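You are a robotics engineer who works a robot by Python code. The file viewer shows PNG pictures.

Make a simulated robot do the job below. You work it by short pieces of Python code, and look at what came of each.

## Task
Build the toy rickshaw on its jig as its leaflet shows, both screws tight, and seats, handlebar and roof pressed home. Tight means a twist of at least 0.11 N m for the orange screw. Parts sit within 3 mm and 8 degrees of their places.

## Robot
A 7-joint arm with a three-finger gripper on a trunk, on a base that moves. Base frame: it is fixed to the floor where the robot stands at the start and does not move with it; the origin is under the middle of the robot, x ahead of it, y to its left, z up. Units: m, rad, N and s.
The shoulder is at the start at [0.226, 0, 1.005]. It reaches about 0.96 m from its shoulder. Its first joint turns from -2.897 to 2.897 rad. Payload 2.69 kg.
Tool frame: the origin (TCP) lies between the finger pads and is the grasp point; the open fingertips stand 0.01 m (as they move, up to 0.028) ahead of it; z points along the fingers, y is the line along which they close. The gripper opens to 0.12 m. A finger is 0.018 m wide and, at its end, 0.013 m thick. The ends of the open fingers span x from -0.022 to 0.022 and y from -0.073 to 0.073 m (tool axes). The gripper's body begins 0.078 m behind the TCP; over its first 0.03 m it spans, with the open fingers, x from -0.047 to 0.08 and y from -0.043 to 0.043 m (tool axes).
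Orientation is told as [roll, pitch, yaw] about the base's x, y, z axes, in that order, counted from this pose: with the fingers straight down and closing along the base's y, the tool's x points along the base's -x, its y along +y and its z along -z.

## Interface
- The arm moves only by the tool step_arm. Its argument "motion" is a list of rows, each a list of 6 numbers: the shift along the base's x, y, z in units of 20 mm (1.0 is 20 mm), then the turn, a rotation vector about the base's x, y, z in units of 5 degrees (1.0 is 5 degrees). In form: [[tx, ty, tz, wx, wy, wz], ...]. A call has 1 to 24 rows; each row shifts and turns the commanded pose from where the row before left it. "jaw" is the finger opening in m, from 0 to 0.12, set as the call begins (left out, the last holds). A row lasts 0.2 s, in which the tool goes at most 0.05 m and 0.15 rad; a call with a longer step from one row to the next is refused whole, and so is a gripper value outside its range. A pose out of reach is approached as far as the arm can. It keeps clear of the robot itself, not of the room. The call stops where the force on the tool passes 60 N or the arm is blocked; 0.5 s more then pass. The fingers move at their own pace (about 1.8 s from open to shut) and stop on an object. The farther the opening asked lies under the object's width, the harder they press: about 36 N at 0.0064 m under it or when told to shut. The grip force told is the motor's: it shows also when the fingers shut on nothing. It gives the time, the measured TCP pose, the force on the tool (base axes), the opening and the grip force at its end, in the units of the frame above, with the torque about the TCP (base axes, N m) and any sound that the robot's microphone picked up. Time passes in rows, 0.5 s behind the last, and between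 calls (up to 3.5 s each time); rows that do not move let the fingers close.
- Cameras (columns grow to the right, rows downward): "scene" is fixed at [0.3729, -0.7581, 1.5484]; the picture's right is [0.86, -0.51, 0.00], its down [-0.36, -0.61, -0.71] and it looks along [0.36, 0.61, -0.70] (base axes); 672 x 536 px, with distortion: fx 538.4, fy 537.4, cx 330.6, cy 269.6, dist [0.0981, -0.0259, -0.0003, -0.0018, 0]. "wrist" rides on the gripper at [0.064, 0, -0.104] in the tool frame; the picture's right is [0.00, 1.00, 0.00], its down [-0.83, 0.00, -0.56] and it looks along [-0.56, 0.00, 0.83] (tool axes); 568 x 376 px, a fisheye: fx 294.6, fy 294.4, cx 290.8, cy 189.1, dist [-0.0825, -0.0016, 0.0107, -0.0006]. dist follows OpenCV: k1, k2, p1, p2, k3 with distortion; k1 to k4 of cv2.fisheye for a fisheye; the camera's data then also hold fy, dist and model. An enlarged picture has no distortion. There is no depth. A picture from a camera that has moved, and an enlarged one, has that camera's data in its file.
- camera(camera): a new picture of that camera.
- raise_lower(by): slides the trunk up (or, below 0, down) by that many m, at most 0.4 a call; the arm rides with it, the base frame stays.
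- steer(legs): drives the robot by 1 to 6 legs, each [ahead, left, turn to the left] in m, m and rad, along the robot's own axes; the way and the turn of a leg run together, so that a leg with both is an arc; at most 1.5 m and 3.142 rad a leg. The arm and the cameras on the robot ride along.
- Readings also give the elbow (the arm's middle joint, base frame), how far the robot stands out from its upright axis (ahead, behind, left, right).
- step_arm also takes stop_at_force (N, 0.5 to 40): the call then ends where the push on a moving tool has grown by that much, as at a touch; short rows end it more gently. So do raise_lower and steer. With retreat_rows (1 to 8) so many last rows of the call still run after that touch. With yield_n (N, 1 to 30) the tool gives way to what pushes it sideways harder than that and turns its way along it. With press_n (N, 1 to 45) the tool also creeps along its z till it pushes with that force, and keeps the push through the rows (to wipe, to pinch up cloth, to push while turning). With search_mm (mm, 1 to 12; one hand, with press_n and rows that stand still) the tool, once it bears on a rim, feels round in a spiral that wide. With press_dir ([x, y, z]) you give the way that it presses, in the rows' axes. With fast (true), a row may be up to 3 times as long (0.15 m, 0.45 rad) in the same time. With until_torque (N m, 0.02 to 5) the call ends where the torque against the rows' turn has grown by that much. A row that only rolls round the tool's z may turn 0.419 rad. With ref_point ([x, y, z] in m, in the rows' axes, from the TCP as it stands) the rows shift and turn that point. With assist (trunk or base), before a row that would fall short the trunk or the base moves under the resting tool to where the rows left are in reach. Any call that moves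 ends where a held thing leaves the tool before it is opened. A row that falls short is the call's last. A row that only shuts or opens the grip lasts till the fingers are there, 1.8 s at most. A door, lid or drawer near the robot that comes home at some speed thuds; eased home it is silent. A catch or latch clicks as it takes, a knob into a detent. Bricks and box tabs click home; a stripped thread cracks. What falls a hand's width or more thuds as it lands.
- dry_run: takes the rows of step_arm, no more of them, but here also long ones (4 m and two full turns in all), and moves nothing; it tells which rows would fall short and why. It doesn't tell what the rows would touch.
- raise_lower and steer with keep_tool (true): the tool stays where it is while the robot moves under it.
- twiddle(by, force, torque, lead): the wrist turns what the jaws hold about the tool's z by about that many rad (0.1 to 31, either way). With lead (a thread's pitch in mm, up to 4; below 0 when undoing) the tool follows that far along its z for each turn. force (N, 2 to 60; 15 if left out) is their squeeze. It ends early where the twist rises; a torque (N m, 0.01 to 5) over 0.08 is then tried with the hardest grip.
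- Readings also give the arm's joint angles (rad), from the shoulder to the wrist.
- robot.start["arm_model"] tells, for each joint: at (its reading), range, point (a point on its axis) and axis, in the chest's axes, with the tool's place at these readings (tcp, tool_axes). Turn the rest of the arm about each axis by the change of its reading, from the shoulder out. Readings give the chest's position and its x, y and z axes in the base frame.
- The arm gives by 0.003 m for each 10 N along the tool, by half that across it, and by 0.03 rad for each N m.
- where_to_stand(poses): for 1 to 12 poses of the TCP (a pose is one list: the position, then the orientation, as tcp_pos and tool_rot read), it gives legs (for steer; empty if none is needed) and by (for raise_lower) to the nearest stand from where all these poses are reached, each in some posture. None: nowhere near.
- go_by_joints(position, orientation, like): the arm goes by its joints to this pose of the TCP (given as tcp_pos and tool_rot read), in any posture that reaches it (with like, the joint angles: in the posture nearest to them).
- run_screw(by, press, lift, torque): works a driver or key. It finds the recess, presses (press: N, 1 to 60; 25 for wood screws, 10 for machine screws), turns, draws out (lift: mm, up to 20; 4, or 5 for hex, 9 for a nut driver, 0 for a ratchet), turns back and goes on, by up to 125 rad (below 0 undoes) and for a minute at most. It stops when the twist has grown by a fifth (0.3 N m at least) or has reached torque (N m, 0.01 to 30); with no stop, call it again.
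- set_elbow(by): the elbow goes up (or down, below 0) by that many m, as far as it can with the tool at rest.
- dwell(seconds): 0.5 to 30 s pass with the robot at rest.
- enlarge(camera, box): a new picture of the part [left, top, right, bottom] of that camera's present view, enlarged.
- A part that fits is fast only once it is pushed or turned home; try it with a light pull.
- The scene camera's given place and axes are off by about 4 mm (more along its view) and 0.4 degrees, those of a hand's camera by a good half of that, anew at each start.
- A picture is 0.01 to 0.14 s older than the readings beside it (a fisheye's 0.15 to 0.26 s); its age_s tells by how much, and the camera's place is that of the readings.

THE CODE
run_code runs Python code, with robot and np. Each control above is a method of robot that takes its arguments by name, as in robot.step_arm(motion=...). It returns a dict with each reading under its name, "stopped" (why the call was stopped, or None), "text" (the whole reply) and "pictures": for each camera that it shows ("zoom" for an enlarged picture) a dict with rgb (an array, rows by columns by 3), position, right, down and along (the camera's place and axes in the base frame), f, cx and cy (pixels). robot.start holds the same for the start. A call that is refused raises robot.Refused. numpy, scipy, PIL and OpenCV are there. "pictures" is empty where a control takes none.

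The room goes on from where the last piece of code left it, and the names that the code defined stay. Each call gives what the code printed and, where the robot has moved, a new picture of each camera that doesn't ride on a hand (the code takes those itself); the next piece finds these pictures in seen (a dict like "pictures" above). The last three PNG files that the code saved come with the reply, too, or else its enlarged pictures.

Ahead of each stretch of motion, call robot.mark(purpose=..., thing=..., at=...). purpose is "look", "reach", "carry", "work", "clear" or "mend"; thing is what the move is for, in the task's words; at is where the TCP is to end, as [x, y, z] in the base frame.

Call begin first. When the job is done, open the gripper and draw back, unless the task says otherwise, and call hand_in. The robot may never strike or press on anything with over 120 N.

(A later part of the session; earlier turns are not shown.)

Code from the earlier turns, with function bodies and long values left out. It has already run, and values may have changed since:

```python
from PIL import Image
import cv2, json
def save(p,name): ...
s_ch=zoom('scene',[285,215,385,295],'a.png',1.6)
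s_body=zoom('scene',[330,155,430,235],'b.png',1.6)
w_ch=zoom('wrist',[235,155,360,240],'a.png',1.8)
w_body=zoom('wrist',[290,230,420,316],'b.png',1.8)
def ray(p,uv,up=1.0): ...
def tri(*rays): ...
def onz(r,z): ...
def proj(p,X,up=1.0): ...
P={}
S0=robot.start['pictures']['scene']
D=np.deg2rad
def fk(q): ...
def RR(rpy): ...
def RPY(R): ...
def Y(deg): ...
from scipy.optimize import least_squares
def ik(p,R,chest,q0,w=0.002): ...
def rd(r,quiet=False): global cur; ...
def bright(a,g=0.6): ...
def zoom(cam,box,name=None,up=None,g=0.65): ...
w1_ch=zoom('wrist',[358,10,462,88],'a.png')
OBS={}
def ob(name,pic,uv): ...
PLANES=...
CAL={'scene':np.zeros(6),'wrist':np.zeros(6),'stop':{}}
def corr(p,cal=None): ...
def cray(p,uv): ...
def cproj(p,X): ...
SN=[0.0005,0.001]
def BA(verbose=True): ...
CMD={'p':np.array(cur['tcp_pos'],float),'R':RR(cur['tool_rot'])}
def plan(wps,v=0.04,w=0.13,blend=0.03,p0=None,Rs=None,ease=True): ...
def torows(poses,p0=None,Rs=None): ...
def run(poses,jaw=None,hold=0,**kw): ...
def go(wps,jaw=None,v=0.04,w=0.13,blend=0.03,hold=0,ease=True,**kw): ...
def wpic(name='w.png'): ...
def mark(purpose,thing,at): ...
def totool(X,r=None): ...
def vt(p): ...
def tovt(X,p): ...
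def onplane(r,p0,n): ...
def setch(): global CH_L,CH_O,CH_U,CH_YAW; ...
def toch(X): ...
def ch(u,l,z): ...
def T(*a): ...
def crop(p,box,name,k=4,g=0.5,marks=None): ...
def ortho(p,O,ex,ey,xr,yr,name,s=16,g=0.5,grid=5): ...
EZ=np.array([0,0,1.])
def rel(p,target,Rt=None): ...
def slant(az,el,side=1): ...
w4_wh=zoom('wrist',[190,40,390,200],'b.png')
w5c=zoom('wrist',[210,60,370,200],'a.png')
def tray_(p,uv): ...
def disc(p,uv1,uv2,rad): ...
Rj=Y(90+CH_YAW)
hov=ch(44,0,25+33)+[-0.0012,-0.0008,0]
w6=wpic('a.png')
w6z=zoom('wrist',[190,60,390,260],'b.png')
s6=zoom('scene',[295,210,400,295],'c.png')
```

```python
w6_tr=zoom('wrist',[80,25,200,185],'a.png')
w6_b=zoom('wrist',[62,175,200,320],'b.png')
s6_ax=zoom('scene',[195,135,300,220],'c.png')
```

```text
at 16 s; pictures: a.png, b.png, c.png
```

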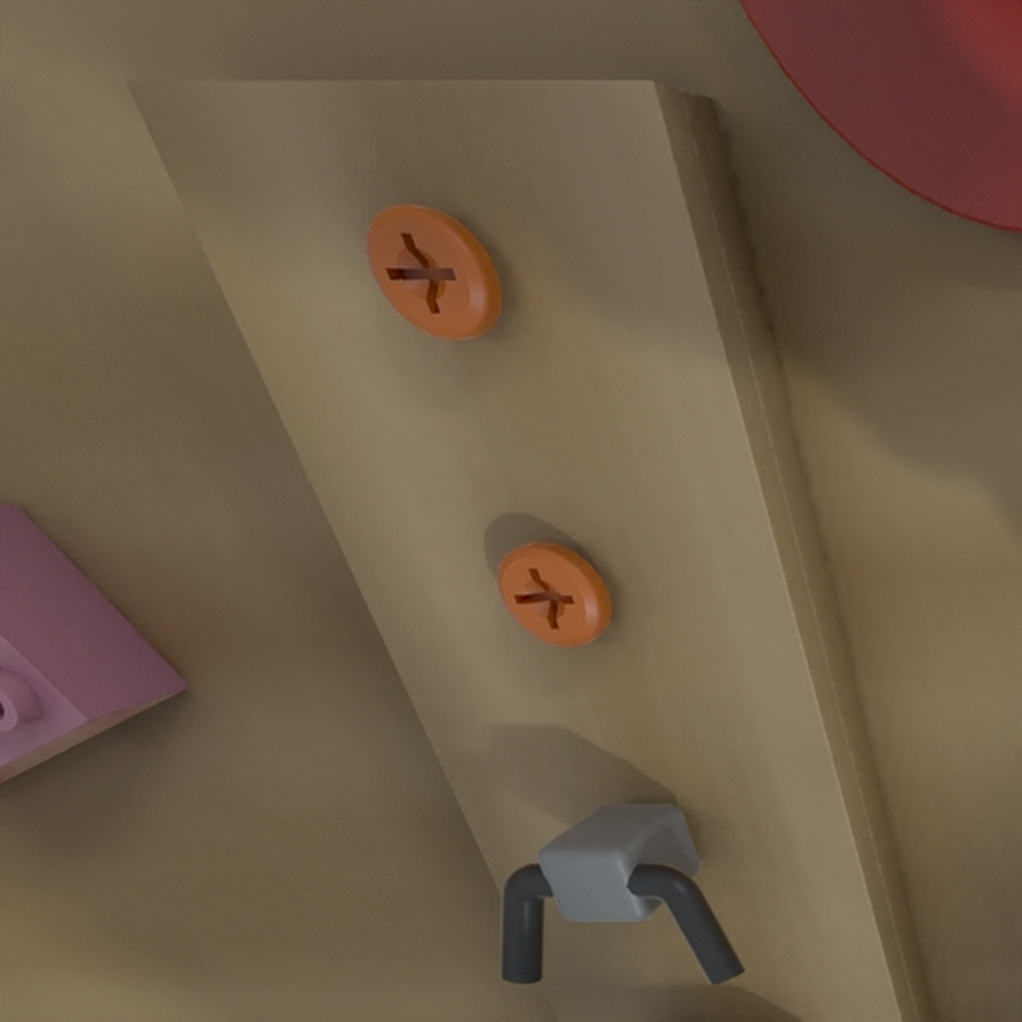

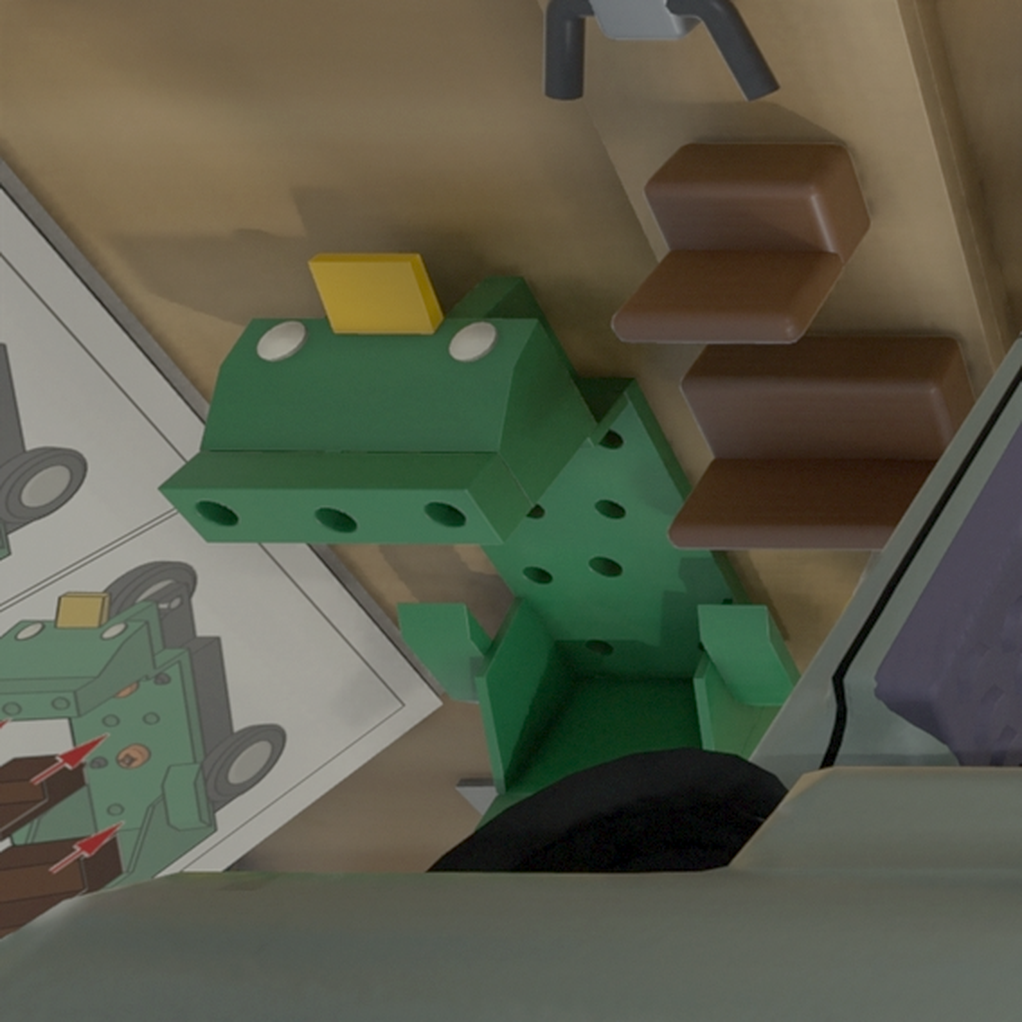

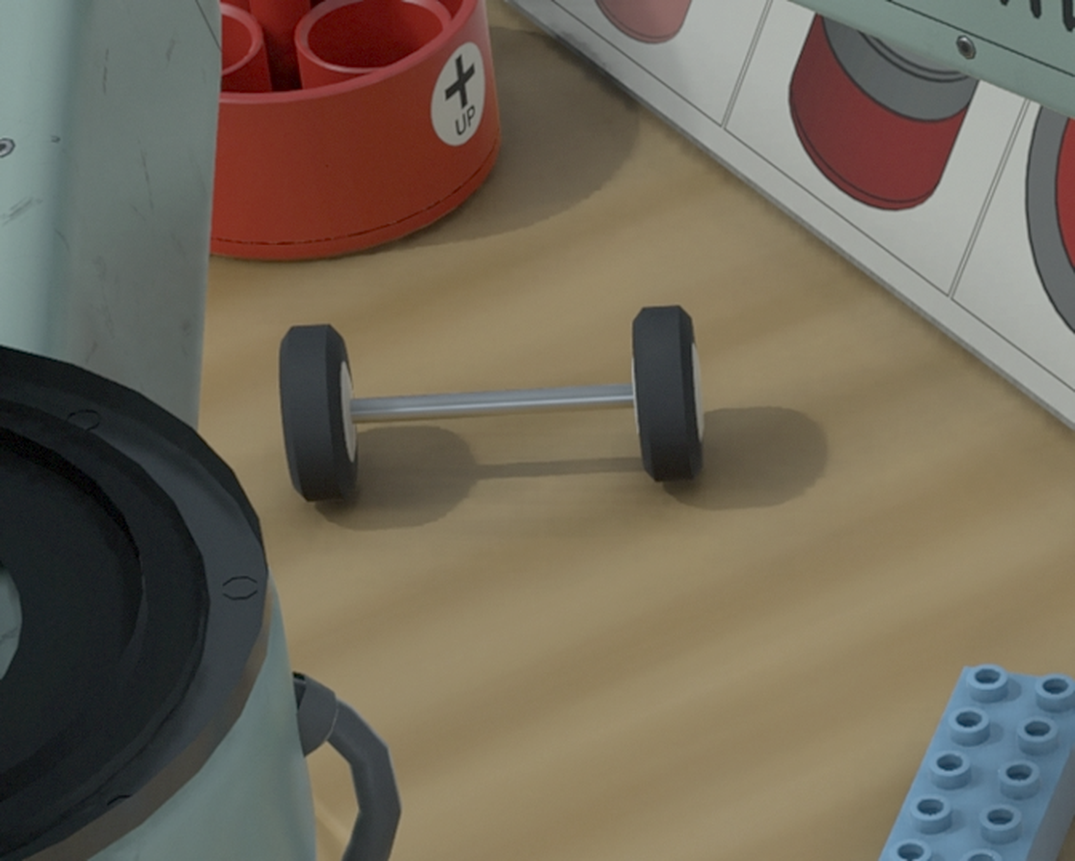

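```python
LOOSE={1:4,4:3}
import inspect
def BA(verbose=True):
    names=[k for k in OBS if len({(p['cam'],p['log'] if p['cam']=='wrist' else 0) for p,_ in OBS[k]})>1]
    stops=sorted({p['log'] for k in names for p,_ in OBS[k] if p['cam']=='wrist'})
    pics={}
    for i,k in enumerate(names):
        for p,uv in OBS[k]: pics.setdefault(id(p),[p,[],[]]);pics[id(p)][1].append(i);pics[id(p)][2].append(uv)
    X0=np.array([tri(*[cray(p,uv) for p,uv in OBS[k]])[0] for k in names])
    n=12+6*len(stops)
    def un(x): return {'scene':x[:6],'wrist':x[6:12],'stop':{s:x[12+6*i:18+6*i] for i,s in enumerate(stops)}},x[n:].reshape(-1,3)
    pri=np.r_[[.004,.004,.006],[D(.4)]*3,[.0023]*3,[D(.23)]*3,np.concatenate([np.array([SN[0]]*3+[SN[1]]*3)*LOOSE.get(s,1) for s in stops])]
    def f(x):
        cal,X=un(x);res=[x[:n]/pri]
        for p,idx,uv in pics.values(): res.append(((proj(corr(p,cal),X[idx],p['up'])-np.array(uv))/1.2).ravel())
        for pl in PLANES:
            ii=[names.index(k) for k in pl if k in names]
            if len(ii)>1: res.append((X[ii,2]-X[ii,2].mean())/0.0001)
        return np.concatenate(res)
    x0=np.r_[CAL['scene'],CAL['wrist'],np.concatenate([CAL['stop'].get(s,np.zeros(6)) for s in stops]),X0.ravel()]
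    s=least_squares(f,x0,x_scale=1e-3,loss='soft_l1',f_scale=2.5)
    cal,X=un(s.x);CAL['scene']=cal['scene'];CAL['wrist']=cal['wrist'];CAL['stop'].update(cal['stop'])
    C=np.linalg.inv(s.jac.T@s.jac);sd=np.sqrt(np.diag(C))
    for i,k in enumerate(names): P[k]=X[i]
    print('cost',round(s.cost,1),'n',len(s.fun)-len(x0))
    print('scene',cal['scene']*1000,'\nwrist',cal['wrist']*1000,'  sd',sd[6:12]*1000)
    for k,v in cal['stop'].items(): print('stop',k,np.round(v*1000,2))
    for i,k in enumerate(names):
        e=[round(float(np.linalg.norm(cproj(p,X[i])[0]-uv)),1) for p,uv in OBS[k]]
        if verbose is True or max(e)>4 or (verbose and any(k.startswith(v) for v in verbose)): print(k,X[i],np.round(sd[n+3*i:n+3*i+3]*1000,1),e)
SN[:]=[0.0008,0.0022]
ob('ch_holeF',w6z,(509.5,671));ob('ch_holeR',w6z,(510,917))
for p,uv in [(s_ch,(836,663)),(w_ch,(93,669)),(w1_ch,(17,703)),(w6z,(438,336))]: ob('ch_forkFI',p,uv)
for p,uv in [(s_ch,(871,645)),(w_ch,(101,701)),(w1_ch,(15,755)),(w6z,(370,335))]: ob('ch_forkFO',p,uv)
ob('ch_c_rear_far',w6,(509.5,569));ob('ch_c_rear_near',w6,(649,571))
for k,uv in {'screw2':(421,273.5),'screw1':(544,599),'tray_c1':(655,81),'tray_c3':(128,81)}.items(): ob(k,w6_tr,uv)
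for k,uv in {'b_F3':(217,514),'b_F2':(335.5,519.5),'b_F1':(445,514.5),'b_s1':(609.5,509),'b_scR':(605,566.5),'b_pR':(538,575),'b_bench2':(600,647.5)}.items(): ob(k,w6_b,uv)
for k,(a,b,c) in {'b_dFN':((635,546),(274,551),(469,490)),'b_dFF':((864,435),(282,688),(159,489)),'b_dRN':((580,504),(340,547),(501,542)),'b_dRF':((809,395),(341,685),(206,542))}.items(): ob(k,s_body,a);ob(k,w_body,b);ob(k,w6_b,c)
PLANES[4]+=['b_dFN','b_dFF','b_dRN','b_dRF']
BA(['ch','b_','screw']);setch();print(CH_O,CH_YAW)
a,R=vt(w6z);print('tool',a,np.rad2deg(RPY(R)),toch(a))
c=disc(w6z,(524,266),(520,644),0.0208);print(c,toch(a+R@c))
print('stub from scene',toch(onplane(cray(s6,(553,633)),a+R@(c+[0,0.018,0]),R[:,1])))
```

```text
cost 75.9 n 215
scene [-1.5382 -0.2789 -3.9779 -1.2569 -1.8038 -2.9383] 
wrist [ 0.1598 -0.1017  1.4766 -1.0393 -5.7294 -1.8065]   sd [0.7052 1.1535 1.5825 1.5284 1.8257 2.1092]
stop -1 [-0.14  0.36  0.05  0.81  3.   -0.47]
stop 0 [ 0.16 -0.4  -0.62 -0.86 -2.4  -0.47]
stop 1 [  0.15  -1.05   0.44   6.74   0.82 -14.87]
stop 3 [ 0.07  0.42 -0.81 -0.61 -0.55  1.7 ]
stop 4 [ 1.26  0.   -0.19  4.89  7.61 -0.16]
stop 9 [-0.17 -0.3   1.56  0.77 -1.74  0.11]
ch_holeR [ 0.7763 -0.0517  0.7965] [0.7 0.7 1.9] [0.4, 0.7, 0.0, 0.4]
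ch_holeF [ 0.782  -0.1024  0.7965] [0.7 0.7 1.9] [0.6, 0.9, 1.3, 0.6, 0.4]
ch_c_rear_near [ 0.7388 -0.0009  0.7965] [0.8 0.8 1.9] [0.8, 1.1, 0.5, 0.3]
ch_c_rear_far [0.8019 0.0062 0.7964] [0.8 0.8 1.9] [0.5, 0.6, 0.2, 1.4]
ch_c_front_near [ 0.752  -0.1196  0.7964] [0.7 0.7 1.9] [0.8, 1.8, 0.4]
ch_c_front_far [ 0.8152 -0.1126  0.7964] [0.7 0.7 1.9] [0.8, 1.0, 1.1, 0.9, 1.6]
b_F1 [0.9657 0.0013 0.81  ] [1.  0.9 2. ] [1.2, 1.4, 0.6]
b_F2 [0.9894 0.0059 0.81  ] [1.  0.9 2. ] [1.1, 0.7, 0.4]
b_F3 [1.0134 0.0067 0.81  ] [1.1 1.  2. ] [0.2, 0.6, 0.5]
b_R1 [0.9494 0.1426 0.8102] [1.3 1.2 2. ] [0.1, 0.2]
b_R2 [0.9971 0.148  0.8102] [1.4 1.3 2. ] [0.2, 0.2]
b_scR [0.9801 0.0832 0.7653] [1.2 1.1 2. ] [0.5, 0.3, 0.7]
b_s1 [0.9721 0.0572 0.7653] [1.1 1.  2. ] [0.6, 0.2, 0.7]
b_s2 [0.9937 0.0597 0.7653] [1.2 1.1 2. ] [0.3, 0.3]
b_pR [1.0004 0.0896 0.7653] [1.2 1.1 2. ] [0.2, 0.1, 0.3]
b_bench2 [0.9926 0.124  0.7653] [1.3 1.2 2. ] [0.7, 1.0, 0.4]
screw1 [ 0.9091 -0.1578  0.7837] [0.8 0.7 2. ] [1.1, 1.1, 0.7, 2.0, 1.2, 0.9]
screw2 [ 0.9136 -0.1976  0.7836] [0.8 0.7 2. ] [0.8, 1.5, 0.1, 1.3, 2.1, 0.4]
tray_c3 [ 0.9482 -0.2139  0.7762] [0.9 0.8 2. ] [1.5, 1.0, 5.9, 1.1]
ch_forkFI [ 0.7968 -0.1532  0.7973] [0.7 0.7 1.9] [2.2, 1.0, 1.6, 0.2]
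ch_forkFO [ 0.8055 -0.1522  0.7968] [0.7 0.7 1.9] [0.7, 1.3, 0.6, 0.3]
b_dFN [ 0.9585 -0.0073  0.81  ] [1.  0.9 2. ] [1.5, 0.6, 1.4]
b_dFF [ 1.0218 -0.0001  0.81  ] [1.1 1.  2. ] [1.1, 0.5, 0.9]
b_dRN [0.9572 0.0102 0.81  ] [1.  0.9 2. ] [0.6, 2.0, 2.0]
b_dRF [1.0202 0.017  0.81  ] [1.1 1.  2. ] [0.6, 0.7, 0.2]
[ 0.782  -0.1024  0.7965] 6.347319054665562
tool [ 0.7862 -0.1487  0.8576] [ 0.1648  0.1375 96.274 ] [46.5 -1.  61.1]
[0.0009 0.0006 0.033 ] [47.5 -1.7 28.2]
stub from scene [ 44.7 -19.7  23.8]
at 16 s; pictures: none, as the robot has not moved
```

```python
def overlay(p,lines,name,box=None,k=1,g=0.55):
    up=p['up'];H,W=p['rgb'].shape[:2]
    box=box or (0,0,W*up,H*up)
    im=Image.fromarray(bright(p['rgb'],g)).resize((int((box[2]-box[0])*k),int((box[3]-box[1])*k)),Image.BICUBIC,box=[b/up for b in box]);a=np.array(im)
    for L in lines:
        uv=((cproj(p,np.array(L))+.5-box[:2])*k-.5)
        if len(uv)==1: cv2.drawMarker(a,tuple(int(round(x)) for x in uv[0]),(255,0,0),cv2.MARKER_CROSS,9,1)
        else: cv2.polylines(a,[np.round(uv*16).astype(np.int32)],False,(255,0,0),1,cv2.LINE_AA,4)
    Image.fromarray(a).save(name)
def circ(c,n,r):
    n=np.array(n,float);n/=np.linalg.norm(n);e=np.cross(n,[0.3,0.5,0.81]);e/=np.linalg.norm(e);f=np.cross(n,e);t=np.linspace(0,2*np.pi,40)[:,None]
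    return np.array(c)+r*(np.cos(t)*e+np.sin(t)*f)
def fingers(a,R,gap,zt=0.027):
    L=[]
    for x0,x1,s in [(-.009,.009,-1),(.004,.022,1),(-.022,-.004,1)]:
        y0=s*gap/2;y1=s*(gap/2+.013)
        L.append([a+R@np.array(v) for v in [(x0,y0,zt-.035),(x0,y0,zt),(x0,y1,zt),(x1,y1,zt),(x1,y0,zt),(x0,y0,zt),(x1,y0,zt),(x1,y0,zt-.035)]])
    return L
L=fingers(a,R,0.014)+[circ(a+R@(c+[0,s*0.018,0]),R[:,1],0.0025) for s in (1,-1)]+[circ(a+R@(c+[0,s*0.005,0]),R[:,1],0.0208) for s in (1,-1)]+[circ(P['ch_holeF'],EZ,0.004),[P['ch_forkFO']]]
overlay(s6,L,'a.png',box=(450,450,780,790),k=3)
a_,B,_=fk(np.array(cur['joint angles']));Cx=np.array(cur['chest axes']).T
print(Cx@a_+np.array(cur['chest position']),cur['tcp_pos'],w6z['age_s'],s6['age_s'])
```

```text
[ 0.7865 -0.1481  0.856 ] [0.7852, -0.1473, 0.8573] 0.196 0.043
at 16 s; pictures: a.png
```

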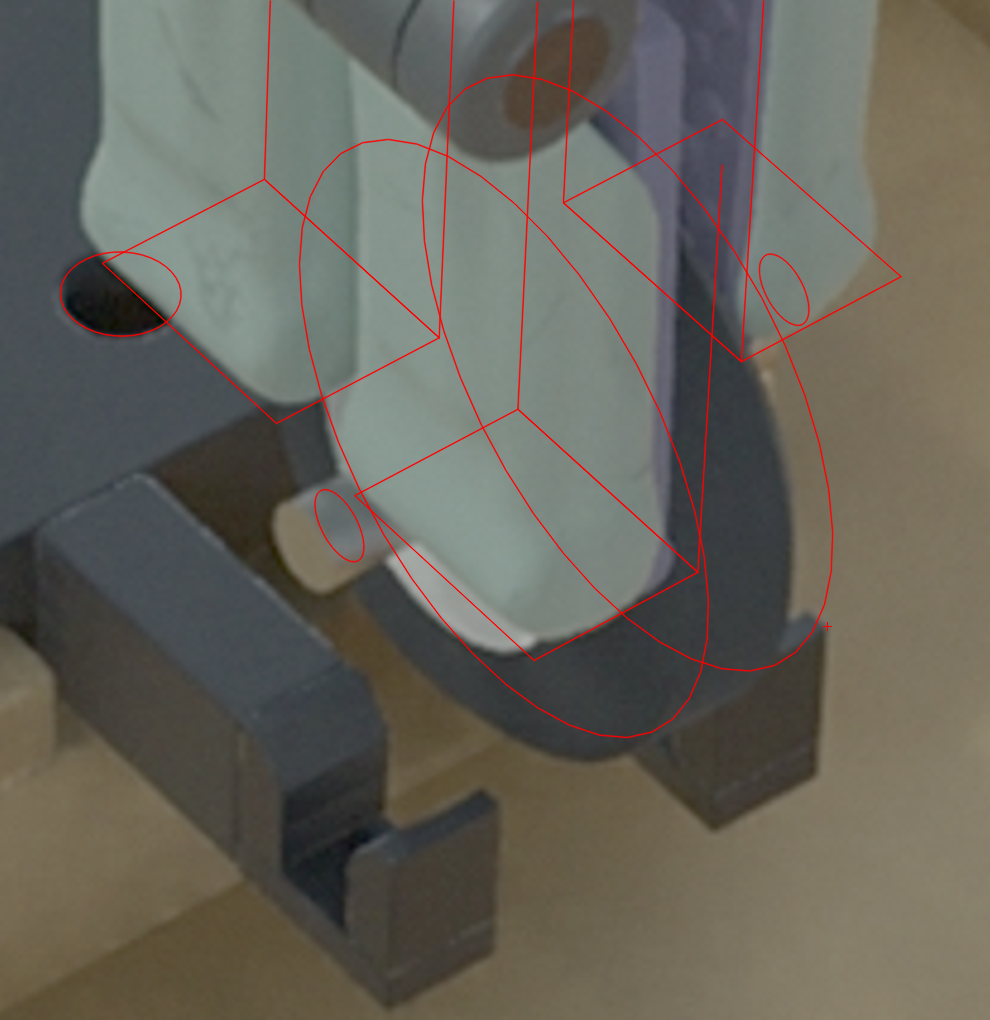

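```python
o,d=cray(s6,(553,633));o2,d2=cray(w6z,(524,266));_,d3=cray(w6z,(520,644));m=d2+d3;m/=np.linalg.norm(m)
X,e=tri((o-R[:,1]*0.018,d),(o2,m));print(toch(X),e,tovt(X,w6z))
dl=ch(44,0,-7.5)-X;print(dl)
p0=CMD['p'].copy()
mark('carry','front wheel',p0+dl)
go([(p0+[dl[0],dl[1],-0.004],None),(p0+dl,None)],v=0.005,blend=0,stop_at_force=3,ease=False)
s7=zoom('scene',[295,210,400,295],'a.png')
w7=zoom('wrist',[190,60,390,260],'b.png')
```

```text
[45.3 -1.8 24. ] [0.3063 0.3063] [-0.0013  0.0007  0.0371]
[ 0.0017  0.0015 -0.0315]
t 17.6 p [0.7869, -0.1464, 0.8248] rot [ 0.11  0.   96.26] F [0.7, 0.8, -0.6] M [0.01, 0.01, 0.0] gap 0.0141 grip 13.5 q [-1.258, 1.707, 1.431, 2.44, 1.374, 1.557, 0.269] stop: None ["joints allow a turn about the tool's z of: [2.793, -3.142]"]
   meas-cmd mm [ 0.1 -1.1  0.7] deg [-0.01  0.11 -0.24]
at 18 s; pictures: scene, a.png, b.png
```

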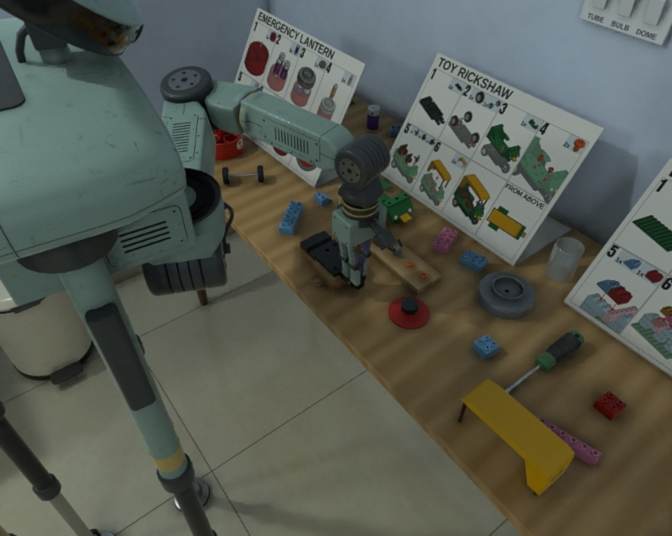

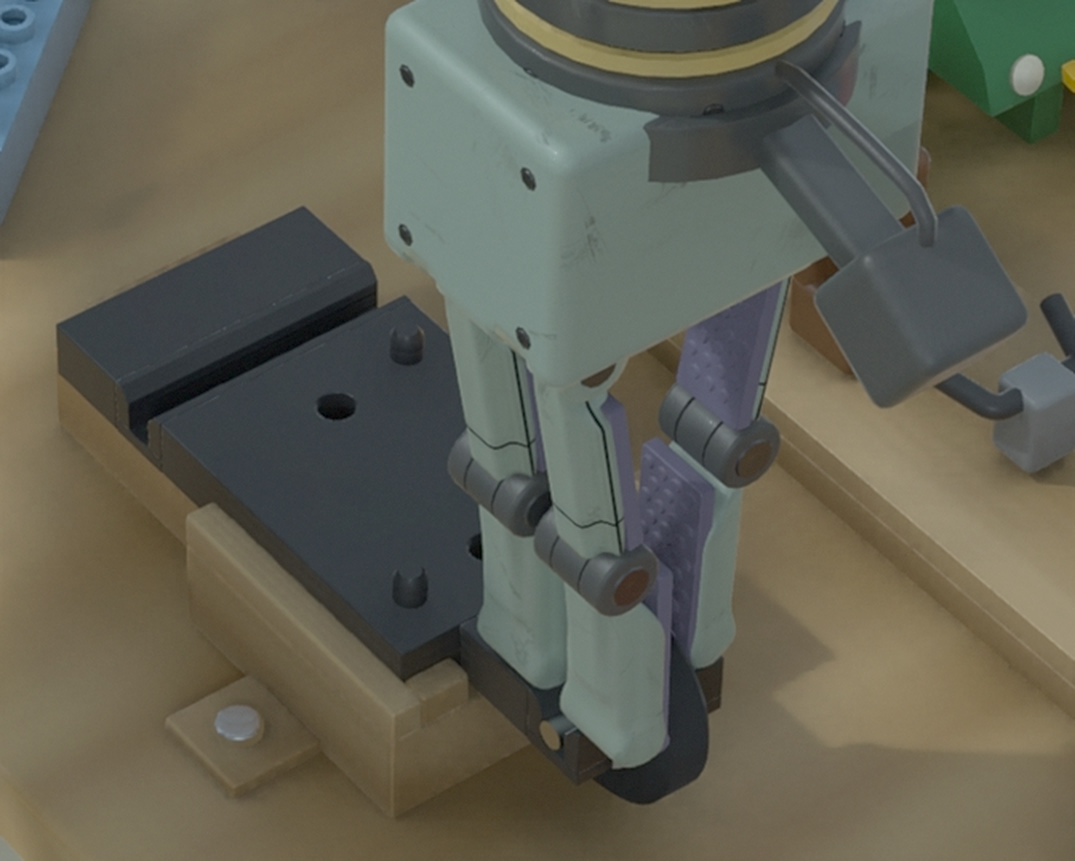

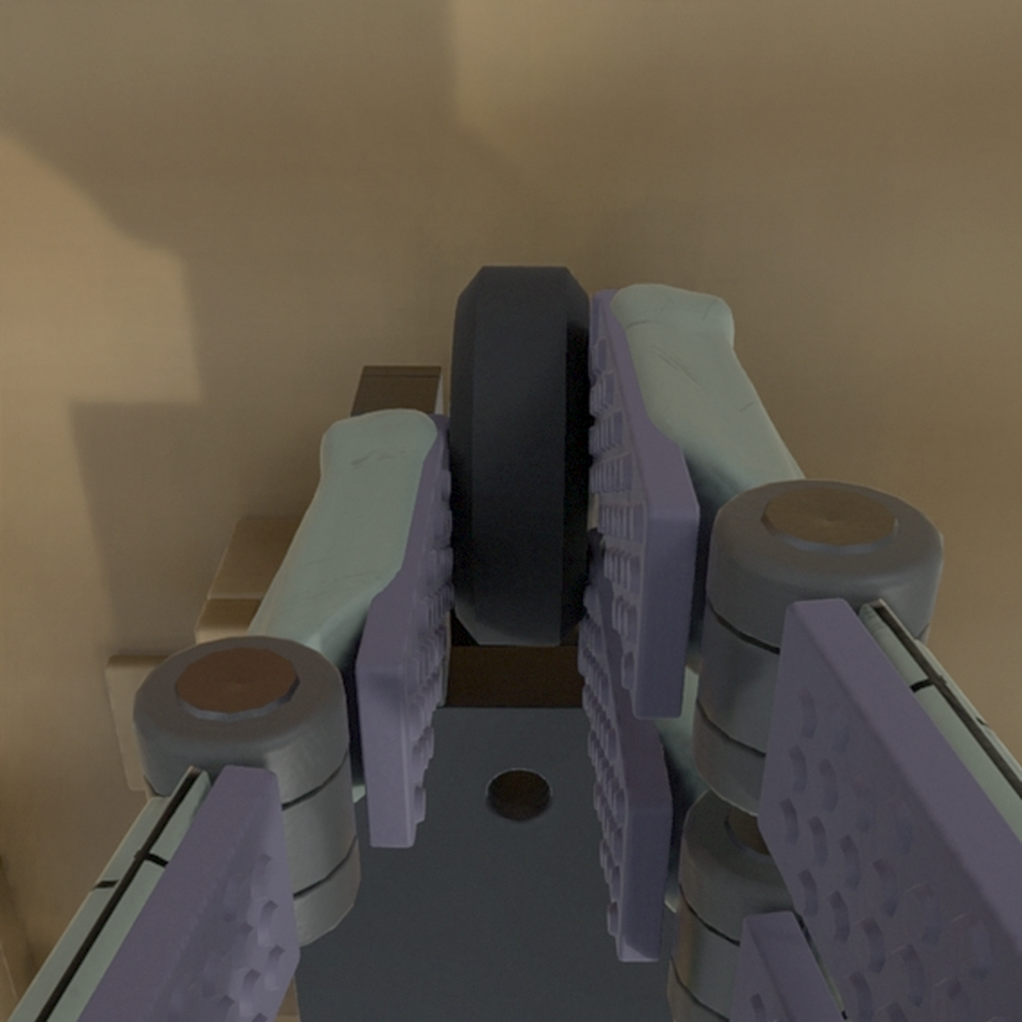

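```python
zc=(P['fw_near'][2]+P['fw_far'][2])/2;print(zc,P['tray_c1b'],P['roof_f1'])
A1=onz(cray(s6_ax,(351,410)),zc);A2=onz(cray(s6_ax,(635,395)),zc)
W1=onz(cray(s6_ax,(317,412)),zc);W2=onz(cray(s6_ax,(667,393.5)),zc)
print(A1,A2,np.linalg.norm(A1-A2),W1,W2,np.linalg.norm(W1-W2));axc=(W1+W2)/2;axaz=np.rad2deg(np.arctan2(*(W2-W1)[[1,0]]));print(axc,axaz)
print('lantern base',onz(cray(s6_ax,(300,260)),0.761),onz(cray(s6_ax,(500,150)),0.761),'leaflet',onz(cray(s6_ax,(520,15)),0.761),onz(cray(s6_ax,(1070,428)),0.761))
S0.update(up=1,cam='scene',log=-1)
print('rick leaflet',onz(cray(S0,(380,176)),0.761),onz(cray(S0,(514,266)),0.761),'tube',onz(cray(s_body,(152,625)),0.761),T((s_body,(159,303)),(w_body,(643,496))))
```

```text
0.7819066906593579 [ 0.8836 -0.221   0.7615] [ 0.7762 -0.4764  0.76  ]
[0.7106 0.3153 0.7819] [0.7727 0.2865 0.7819] 0.06839567339205692 [0.7032 0.3186 0.7819] [0.7796 0.2832 0.7819] 0.08428470865789292
[0.7414 0.3009 0.7819] -24.896285969450627
lantern base [0.7343 0.4128 0.761 ] [0.7997 0.4345 0.761 ] leaflet [0.8316 0.4936 0.761 ] [0.8708 0.248  0.761 ]
rick leaflet [1.0468 0.1537 0.761 ] [ 1.1059 -0.2553  0.761 ] tube [0.8918 0.0723 0.761 ] (array([0.8924, 0.0736, 0.844 ]), array([0.51, 0.51]))
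at 18 s; pictures: none, as the robot has not moved
```

```python
p0=CMD['p'].copy()
mark('clear','front wheel',p0+[0,0,0.03])
go([(p0,None)],jaw=0.024)
pre=np.array([axc[0]-0.001,axc[1],0.85])
mark('reach','rear axle',[pre[0],pre[1],0.793])
go([(p0+[0,0,0.045],None,0.02),(p0+[-0.005,0.06,0.075],Y(92)),(pre+[0,-0.03,0.04],Y(68)),(pre,Y(90+axaz),0.025)],jaw=0.116,v=0.045,hold=2)
w8=wpic('a.png')
w8z=zoom('wrist',[170,50,410,230],'b.png')
s8=zoom('scene',[285,215,385,295],'c.png')
```

```text
t 18.4 p [0.787, -0.1465, 0.8246] rot [ 0.11 -0.11 96.26] F [0.7, -0.5, -0.2] M [0.01, -0.01, -0.02] gap 0.0238 grip 0.0 q [-1.258, 1.707, 1.431, 2.44, 1.375, 1.557, 0.269] stop: None ['mean force: [0.0, -0.25, -0.03]', "joints allow a turn about the tool's z of: [2.793, -3.142]"]
   meas-cmd mm [ 0.2 -1.2  0.5] deg [ 0.1   0.13 -0.24]
t 22.1 p [0.7416, 0.2992, 0.8502] rot [-0.29 -0.11 65.55] F [0.9, -0.2, 0.3] M [-0.02, 0.02, 0.0] gap 0.1159 grip 0.1 q [-1.906, 1.674, 1.459, 1.705, 1.452, 1.663, 2.187] stop: None ['mean force: [-0.33, -0.26, -0.39]', "joints allow a turn about the tool's z of: [0.698, -4.712]"]
   meas-cmd mm [ 1.2 -1.7  0.2] deg [-0.02 -0.31  0.44]
at 22 s; pictures: scene, a.png, b.png, c.png
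```

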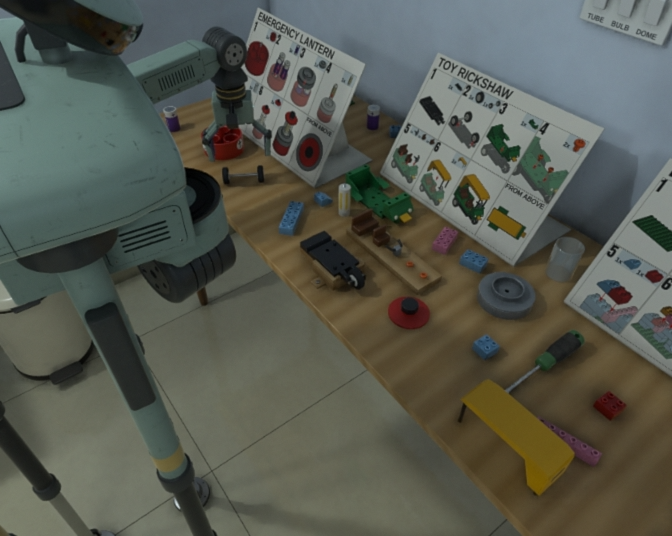

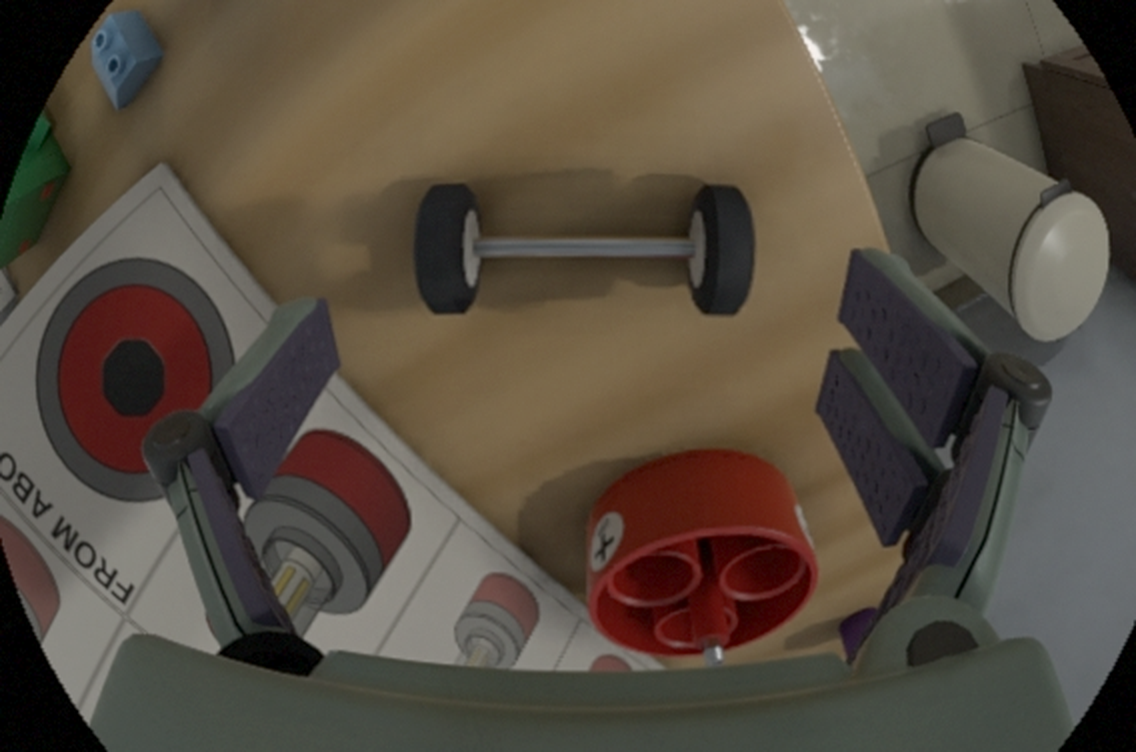

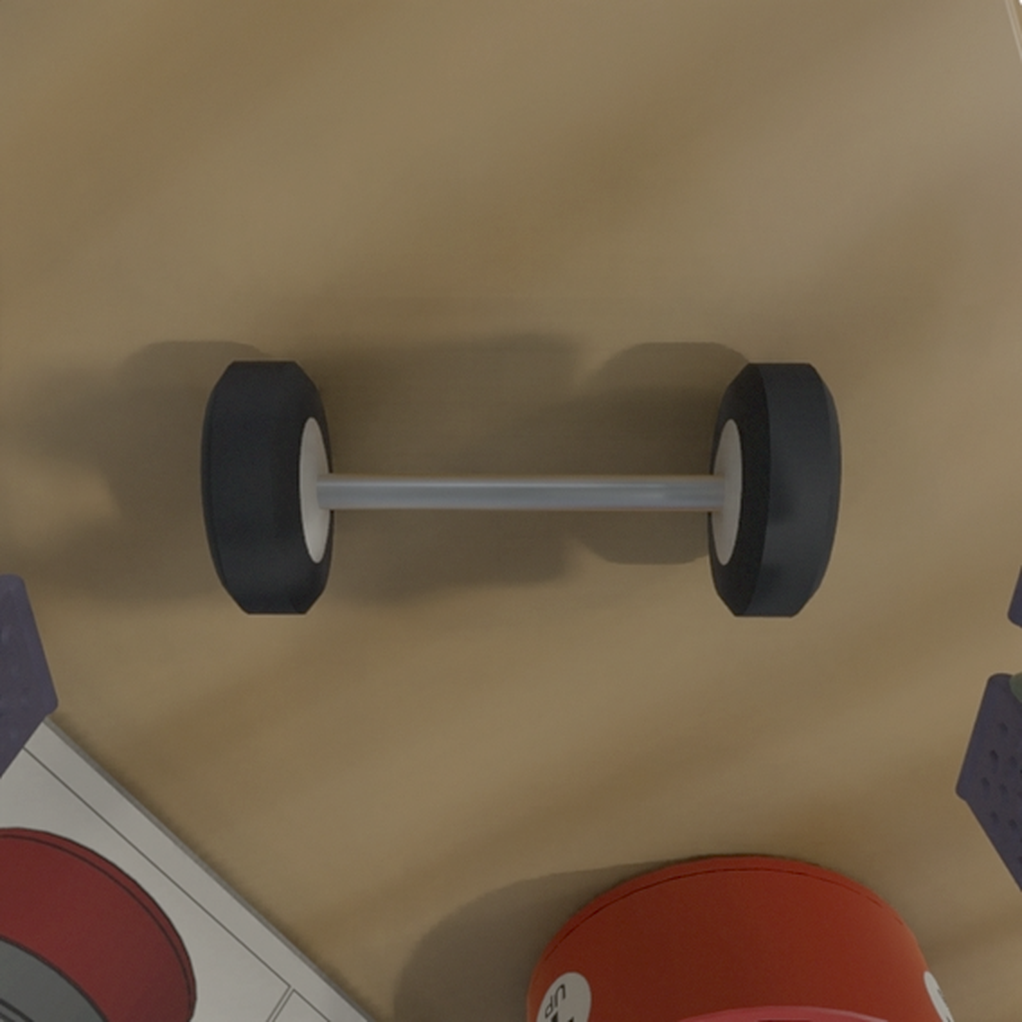

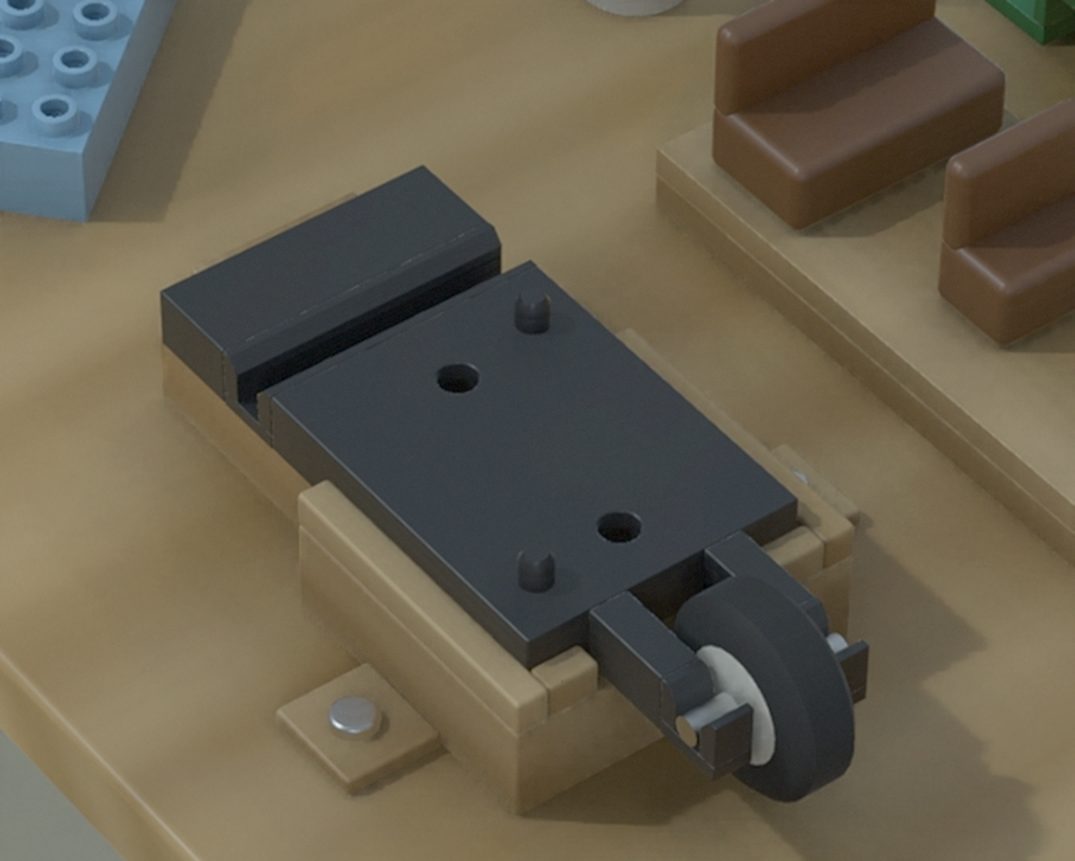

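```python
print('front stub',toch(onplane(cray(s8,(686,729)),ch(0,-18,0),CH_L)))
B1=onz(cray(w8z,(724,494)),zc);B2=onz(cray(w8z,(317,491)),zc);bc=(B1+B2)/2
print(B1,B2,np.linalg.norm(B1-B2),tovt(bc,w8z),tovt(B1,w8z),tovt(B2,w8z))
print(disc(w8z,(265,361),(276,614),0.021),disc(w8z,(780,363),(765,617),0.021))
a,R=vt(w8z);dl=bc+[0,0,0.011]-a;print(dl)
assert np.linalg.norm(dl[:2])<0.005
gp=CMD['p']+dl
mark('reach','rear axle',gp)
go([(gp,None)],v=0.02)
go([(gp,None)],jaw=0.0945,hold=1)
w9=wpic('a.png')
w9z=zoom('wrist',[150,70,430,250],'b.png')
```

```text
front stub [ 43.2 -18.   -7. ]
[0.7096 0.3152 0.7819] [0.7728 0.2862 0.7819] 0.0695366418784396 [-0.0024  0.0006  0.0676] [-0.0025  0.0353  0.0675] [-0.0024 -0.0342  0.0677]
[-0.0026 -0.0423  0.0682] [-0.0024  0.0436  0.0677]
[ 0.0006  0.0023 -0.0566]
t 23.3 p [0.7422, 0.303, 0.7954] rot [-0.29 -0.11 65.55] F [-2.0, 0.6, 0.5] M [0.01, -0.02, 0.04] gap 0.1159 grip 0.1 q [-1.904, 1.606, 1.541, 1.71, 1.529, 1.592, 2.192] stop: None ["joints allow a turn about the tool's z of: [0.698, -5.236]"]
   meas-cmd mm [ 1.2 -0.2  2. ] deg [-0.02 -0.31  0.44]
t 24.5 p [0.7408, 0.303, 0.7943] rot [-0.29 -0.11 65.55] F [0.6, -0.8, 0.8] M [0.01, 0.0, 0.04] gap 0.098 grip 17.3 q [-1.906, 1.606, 1.541, 1.712, 1.529, 1.592, 2.19] stop: None ['mean force: [-0.04, 0.14, 0.22]', "joints allow a turn about the tool's z of: [0.698, -5.236]"]
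   meas-cmd mm [-0.2 -0.2  0.9] deg [-0.02 -0.31  0.44]
at 25 s; pictures: scene, a.png, b.png
```

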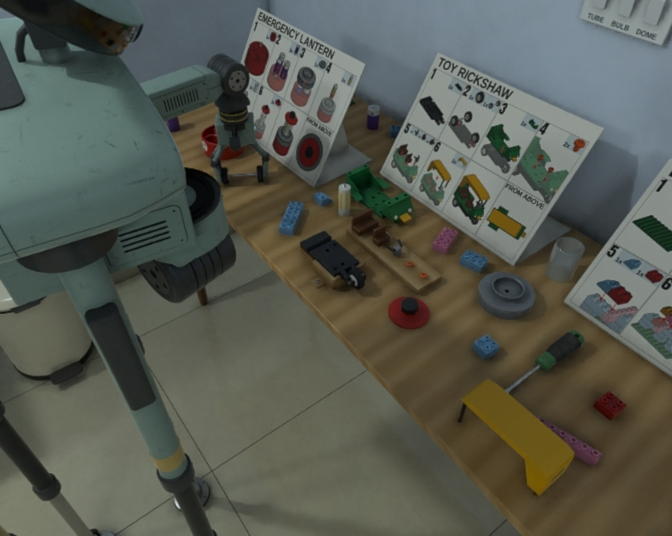

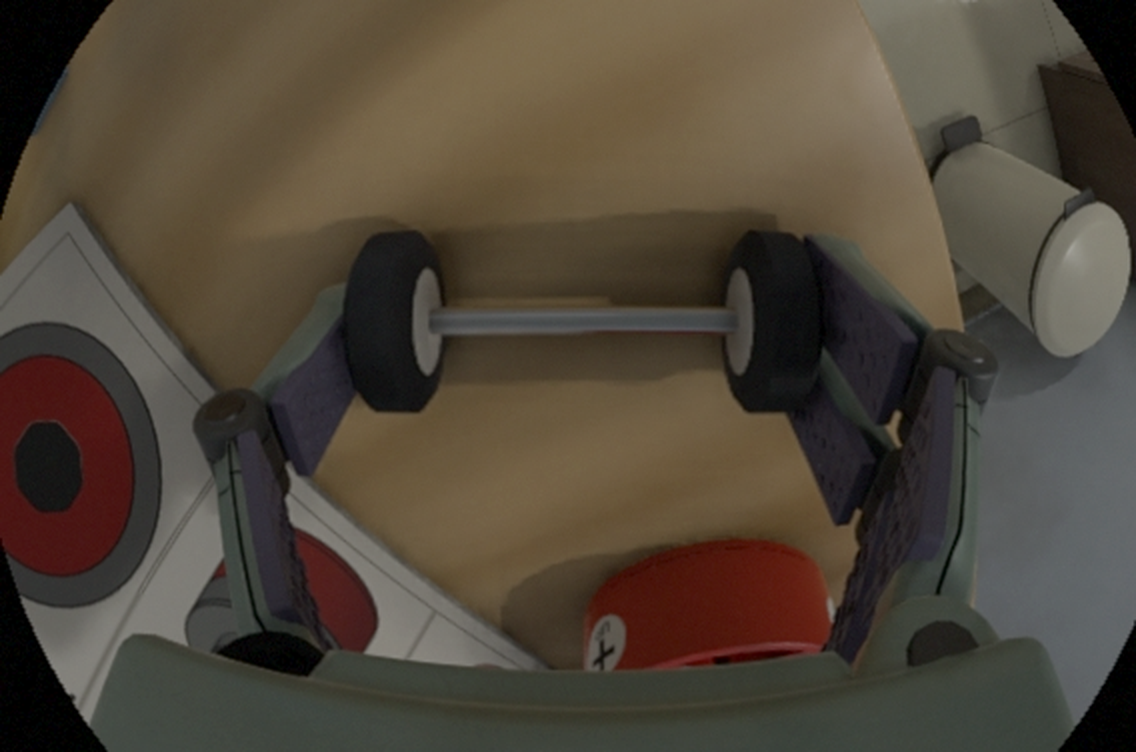

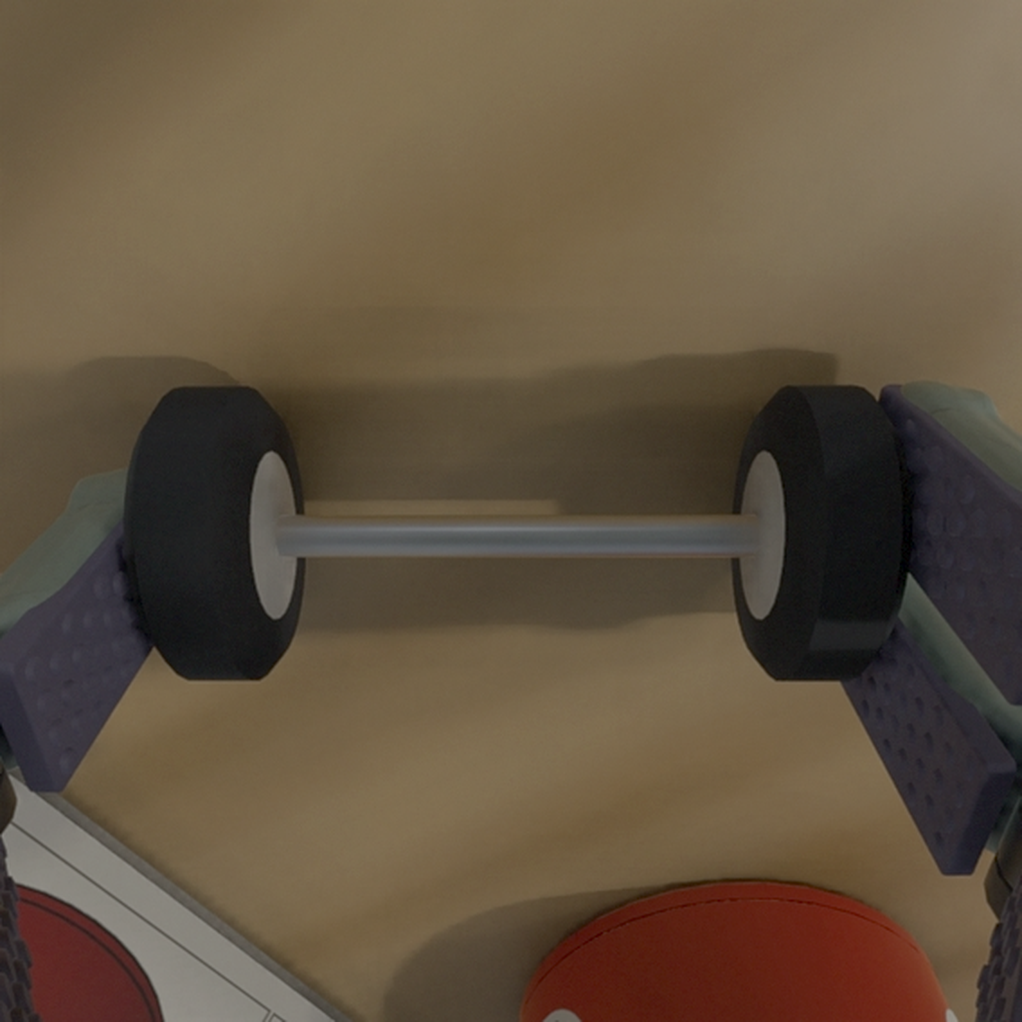

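```python
c1=disc(w9z,(212,387),(222,680),0.021);c2=disc(w9z,(828,386),(819,681),0.021);print(c1,c2);cax=(c1+c2)/2
Rj=Y(90+CH_YAW)
hov=ch(-76.2,0,25)-Rj@cax+[-0.001,0.001,0]
p0=CMD['p'].copy()
mark('carry','rear axle',hov-[0,0,0.032])
go([(p0+[0,-0.005,0.05],None,0.025),(hov+[-0.003,0.03,0.025],Y(94)),(hov,Rj,0.02)],hold=2)
w10=wpic('a.png')
w10z=zoom('wrist',[150,30,430,250],'b.png')
s10=zoom('scene',[275,200,385,290],'c.png')
```

```text
[ 0.0011 -0.0434  0.0124] [0.0018 0.0447 0.0121]
t 27.6 p [0.7737, -0.0229, 0.8361] rot [ 0.17 -0.23 96.14] F [-0.2, -0.3, -0.6] M [-0.02, 0.05, 0.04] gap 0.098 grip 17.7 q [-1.641, 1.803, 1.443, 2.398, 1.319, 1.489, 0.702] stop: None ['mean force: [0.51, -0.31, -0.7]', "joints allow a turn about the tool's z of: [2.269, -1.396]"]
   meas-cmd mm [0.6 1.2 2.4] deg [ 0.21  0.2  -0.2 ]
at 28 s; pictures: scene, a.png, b.png, c.png
```

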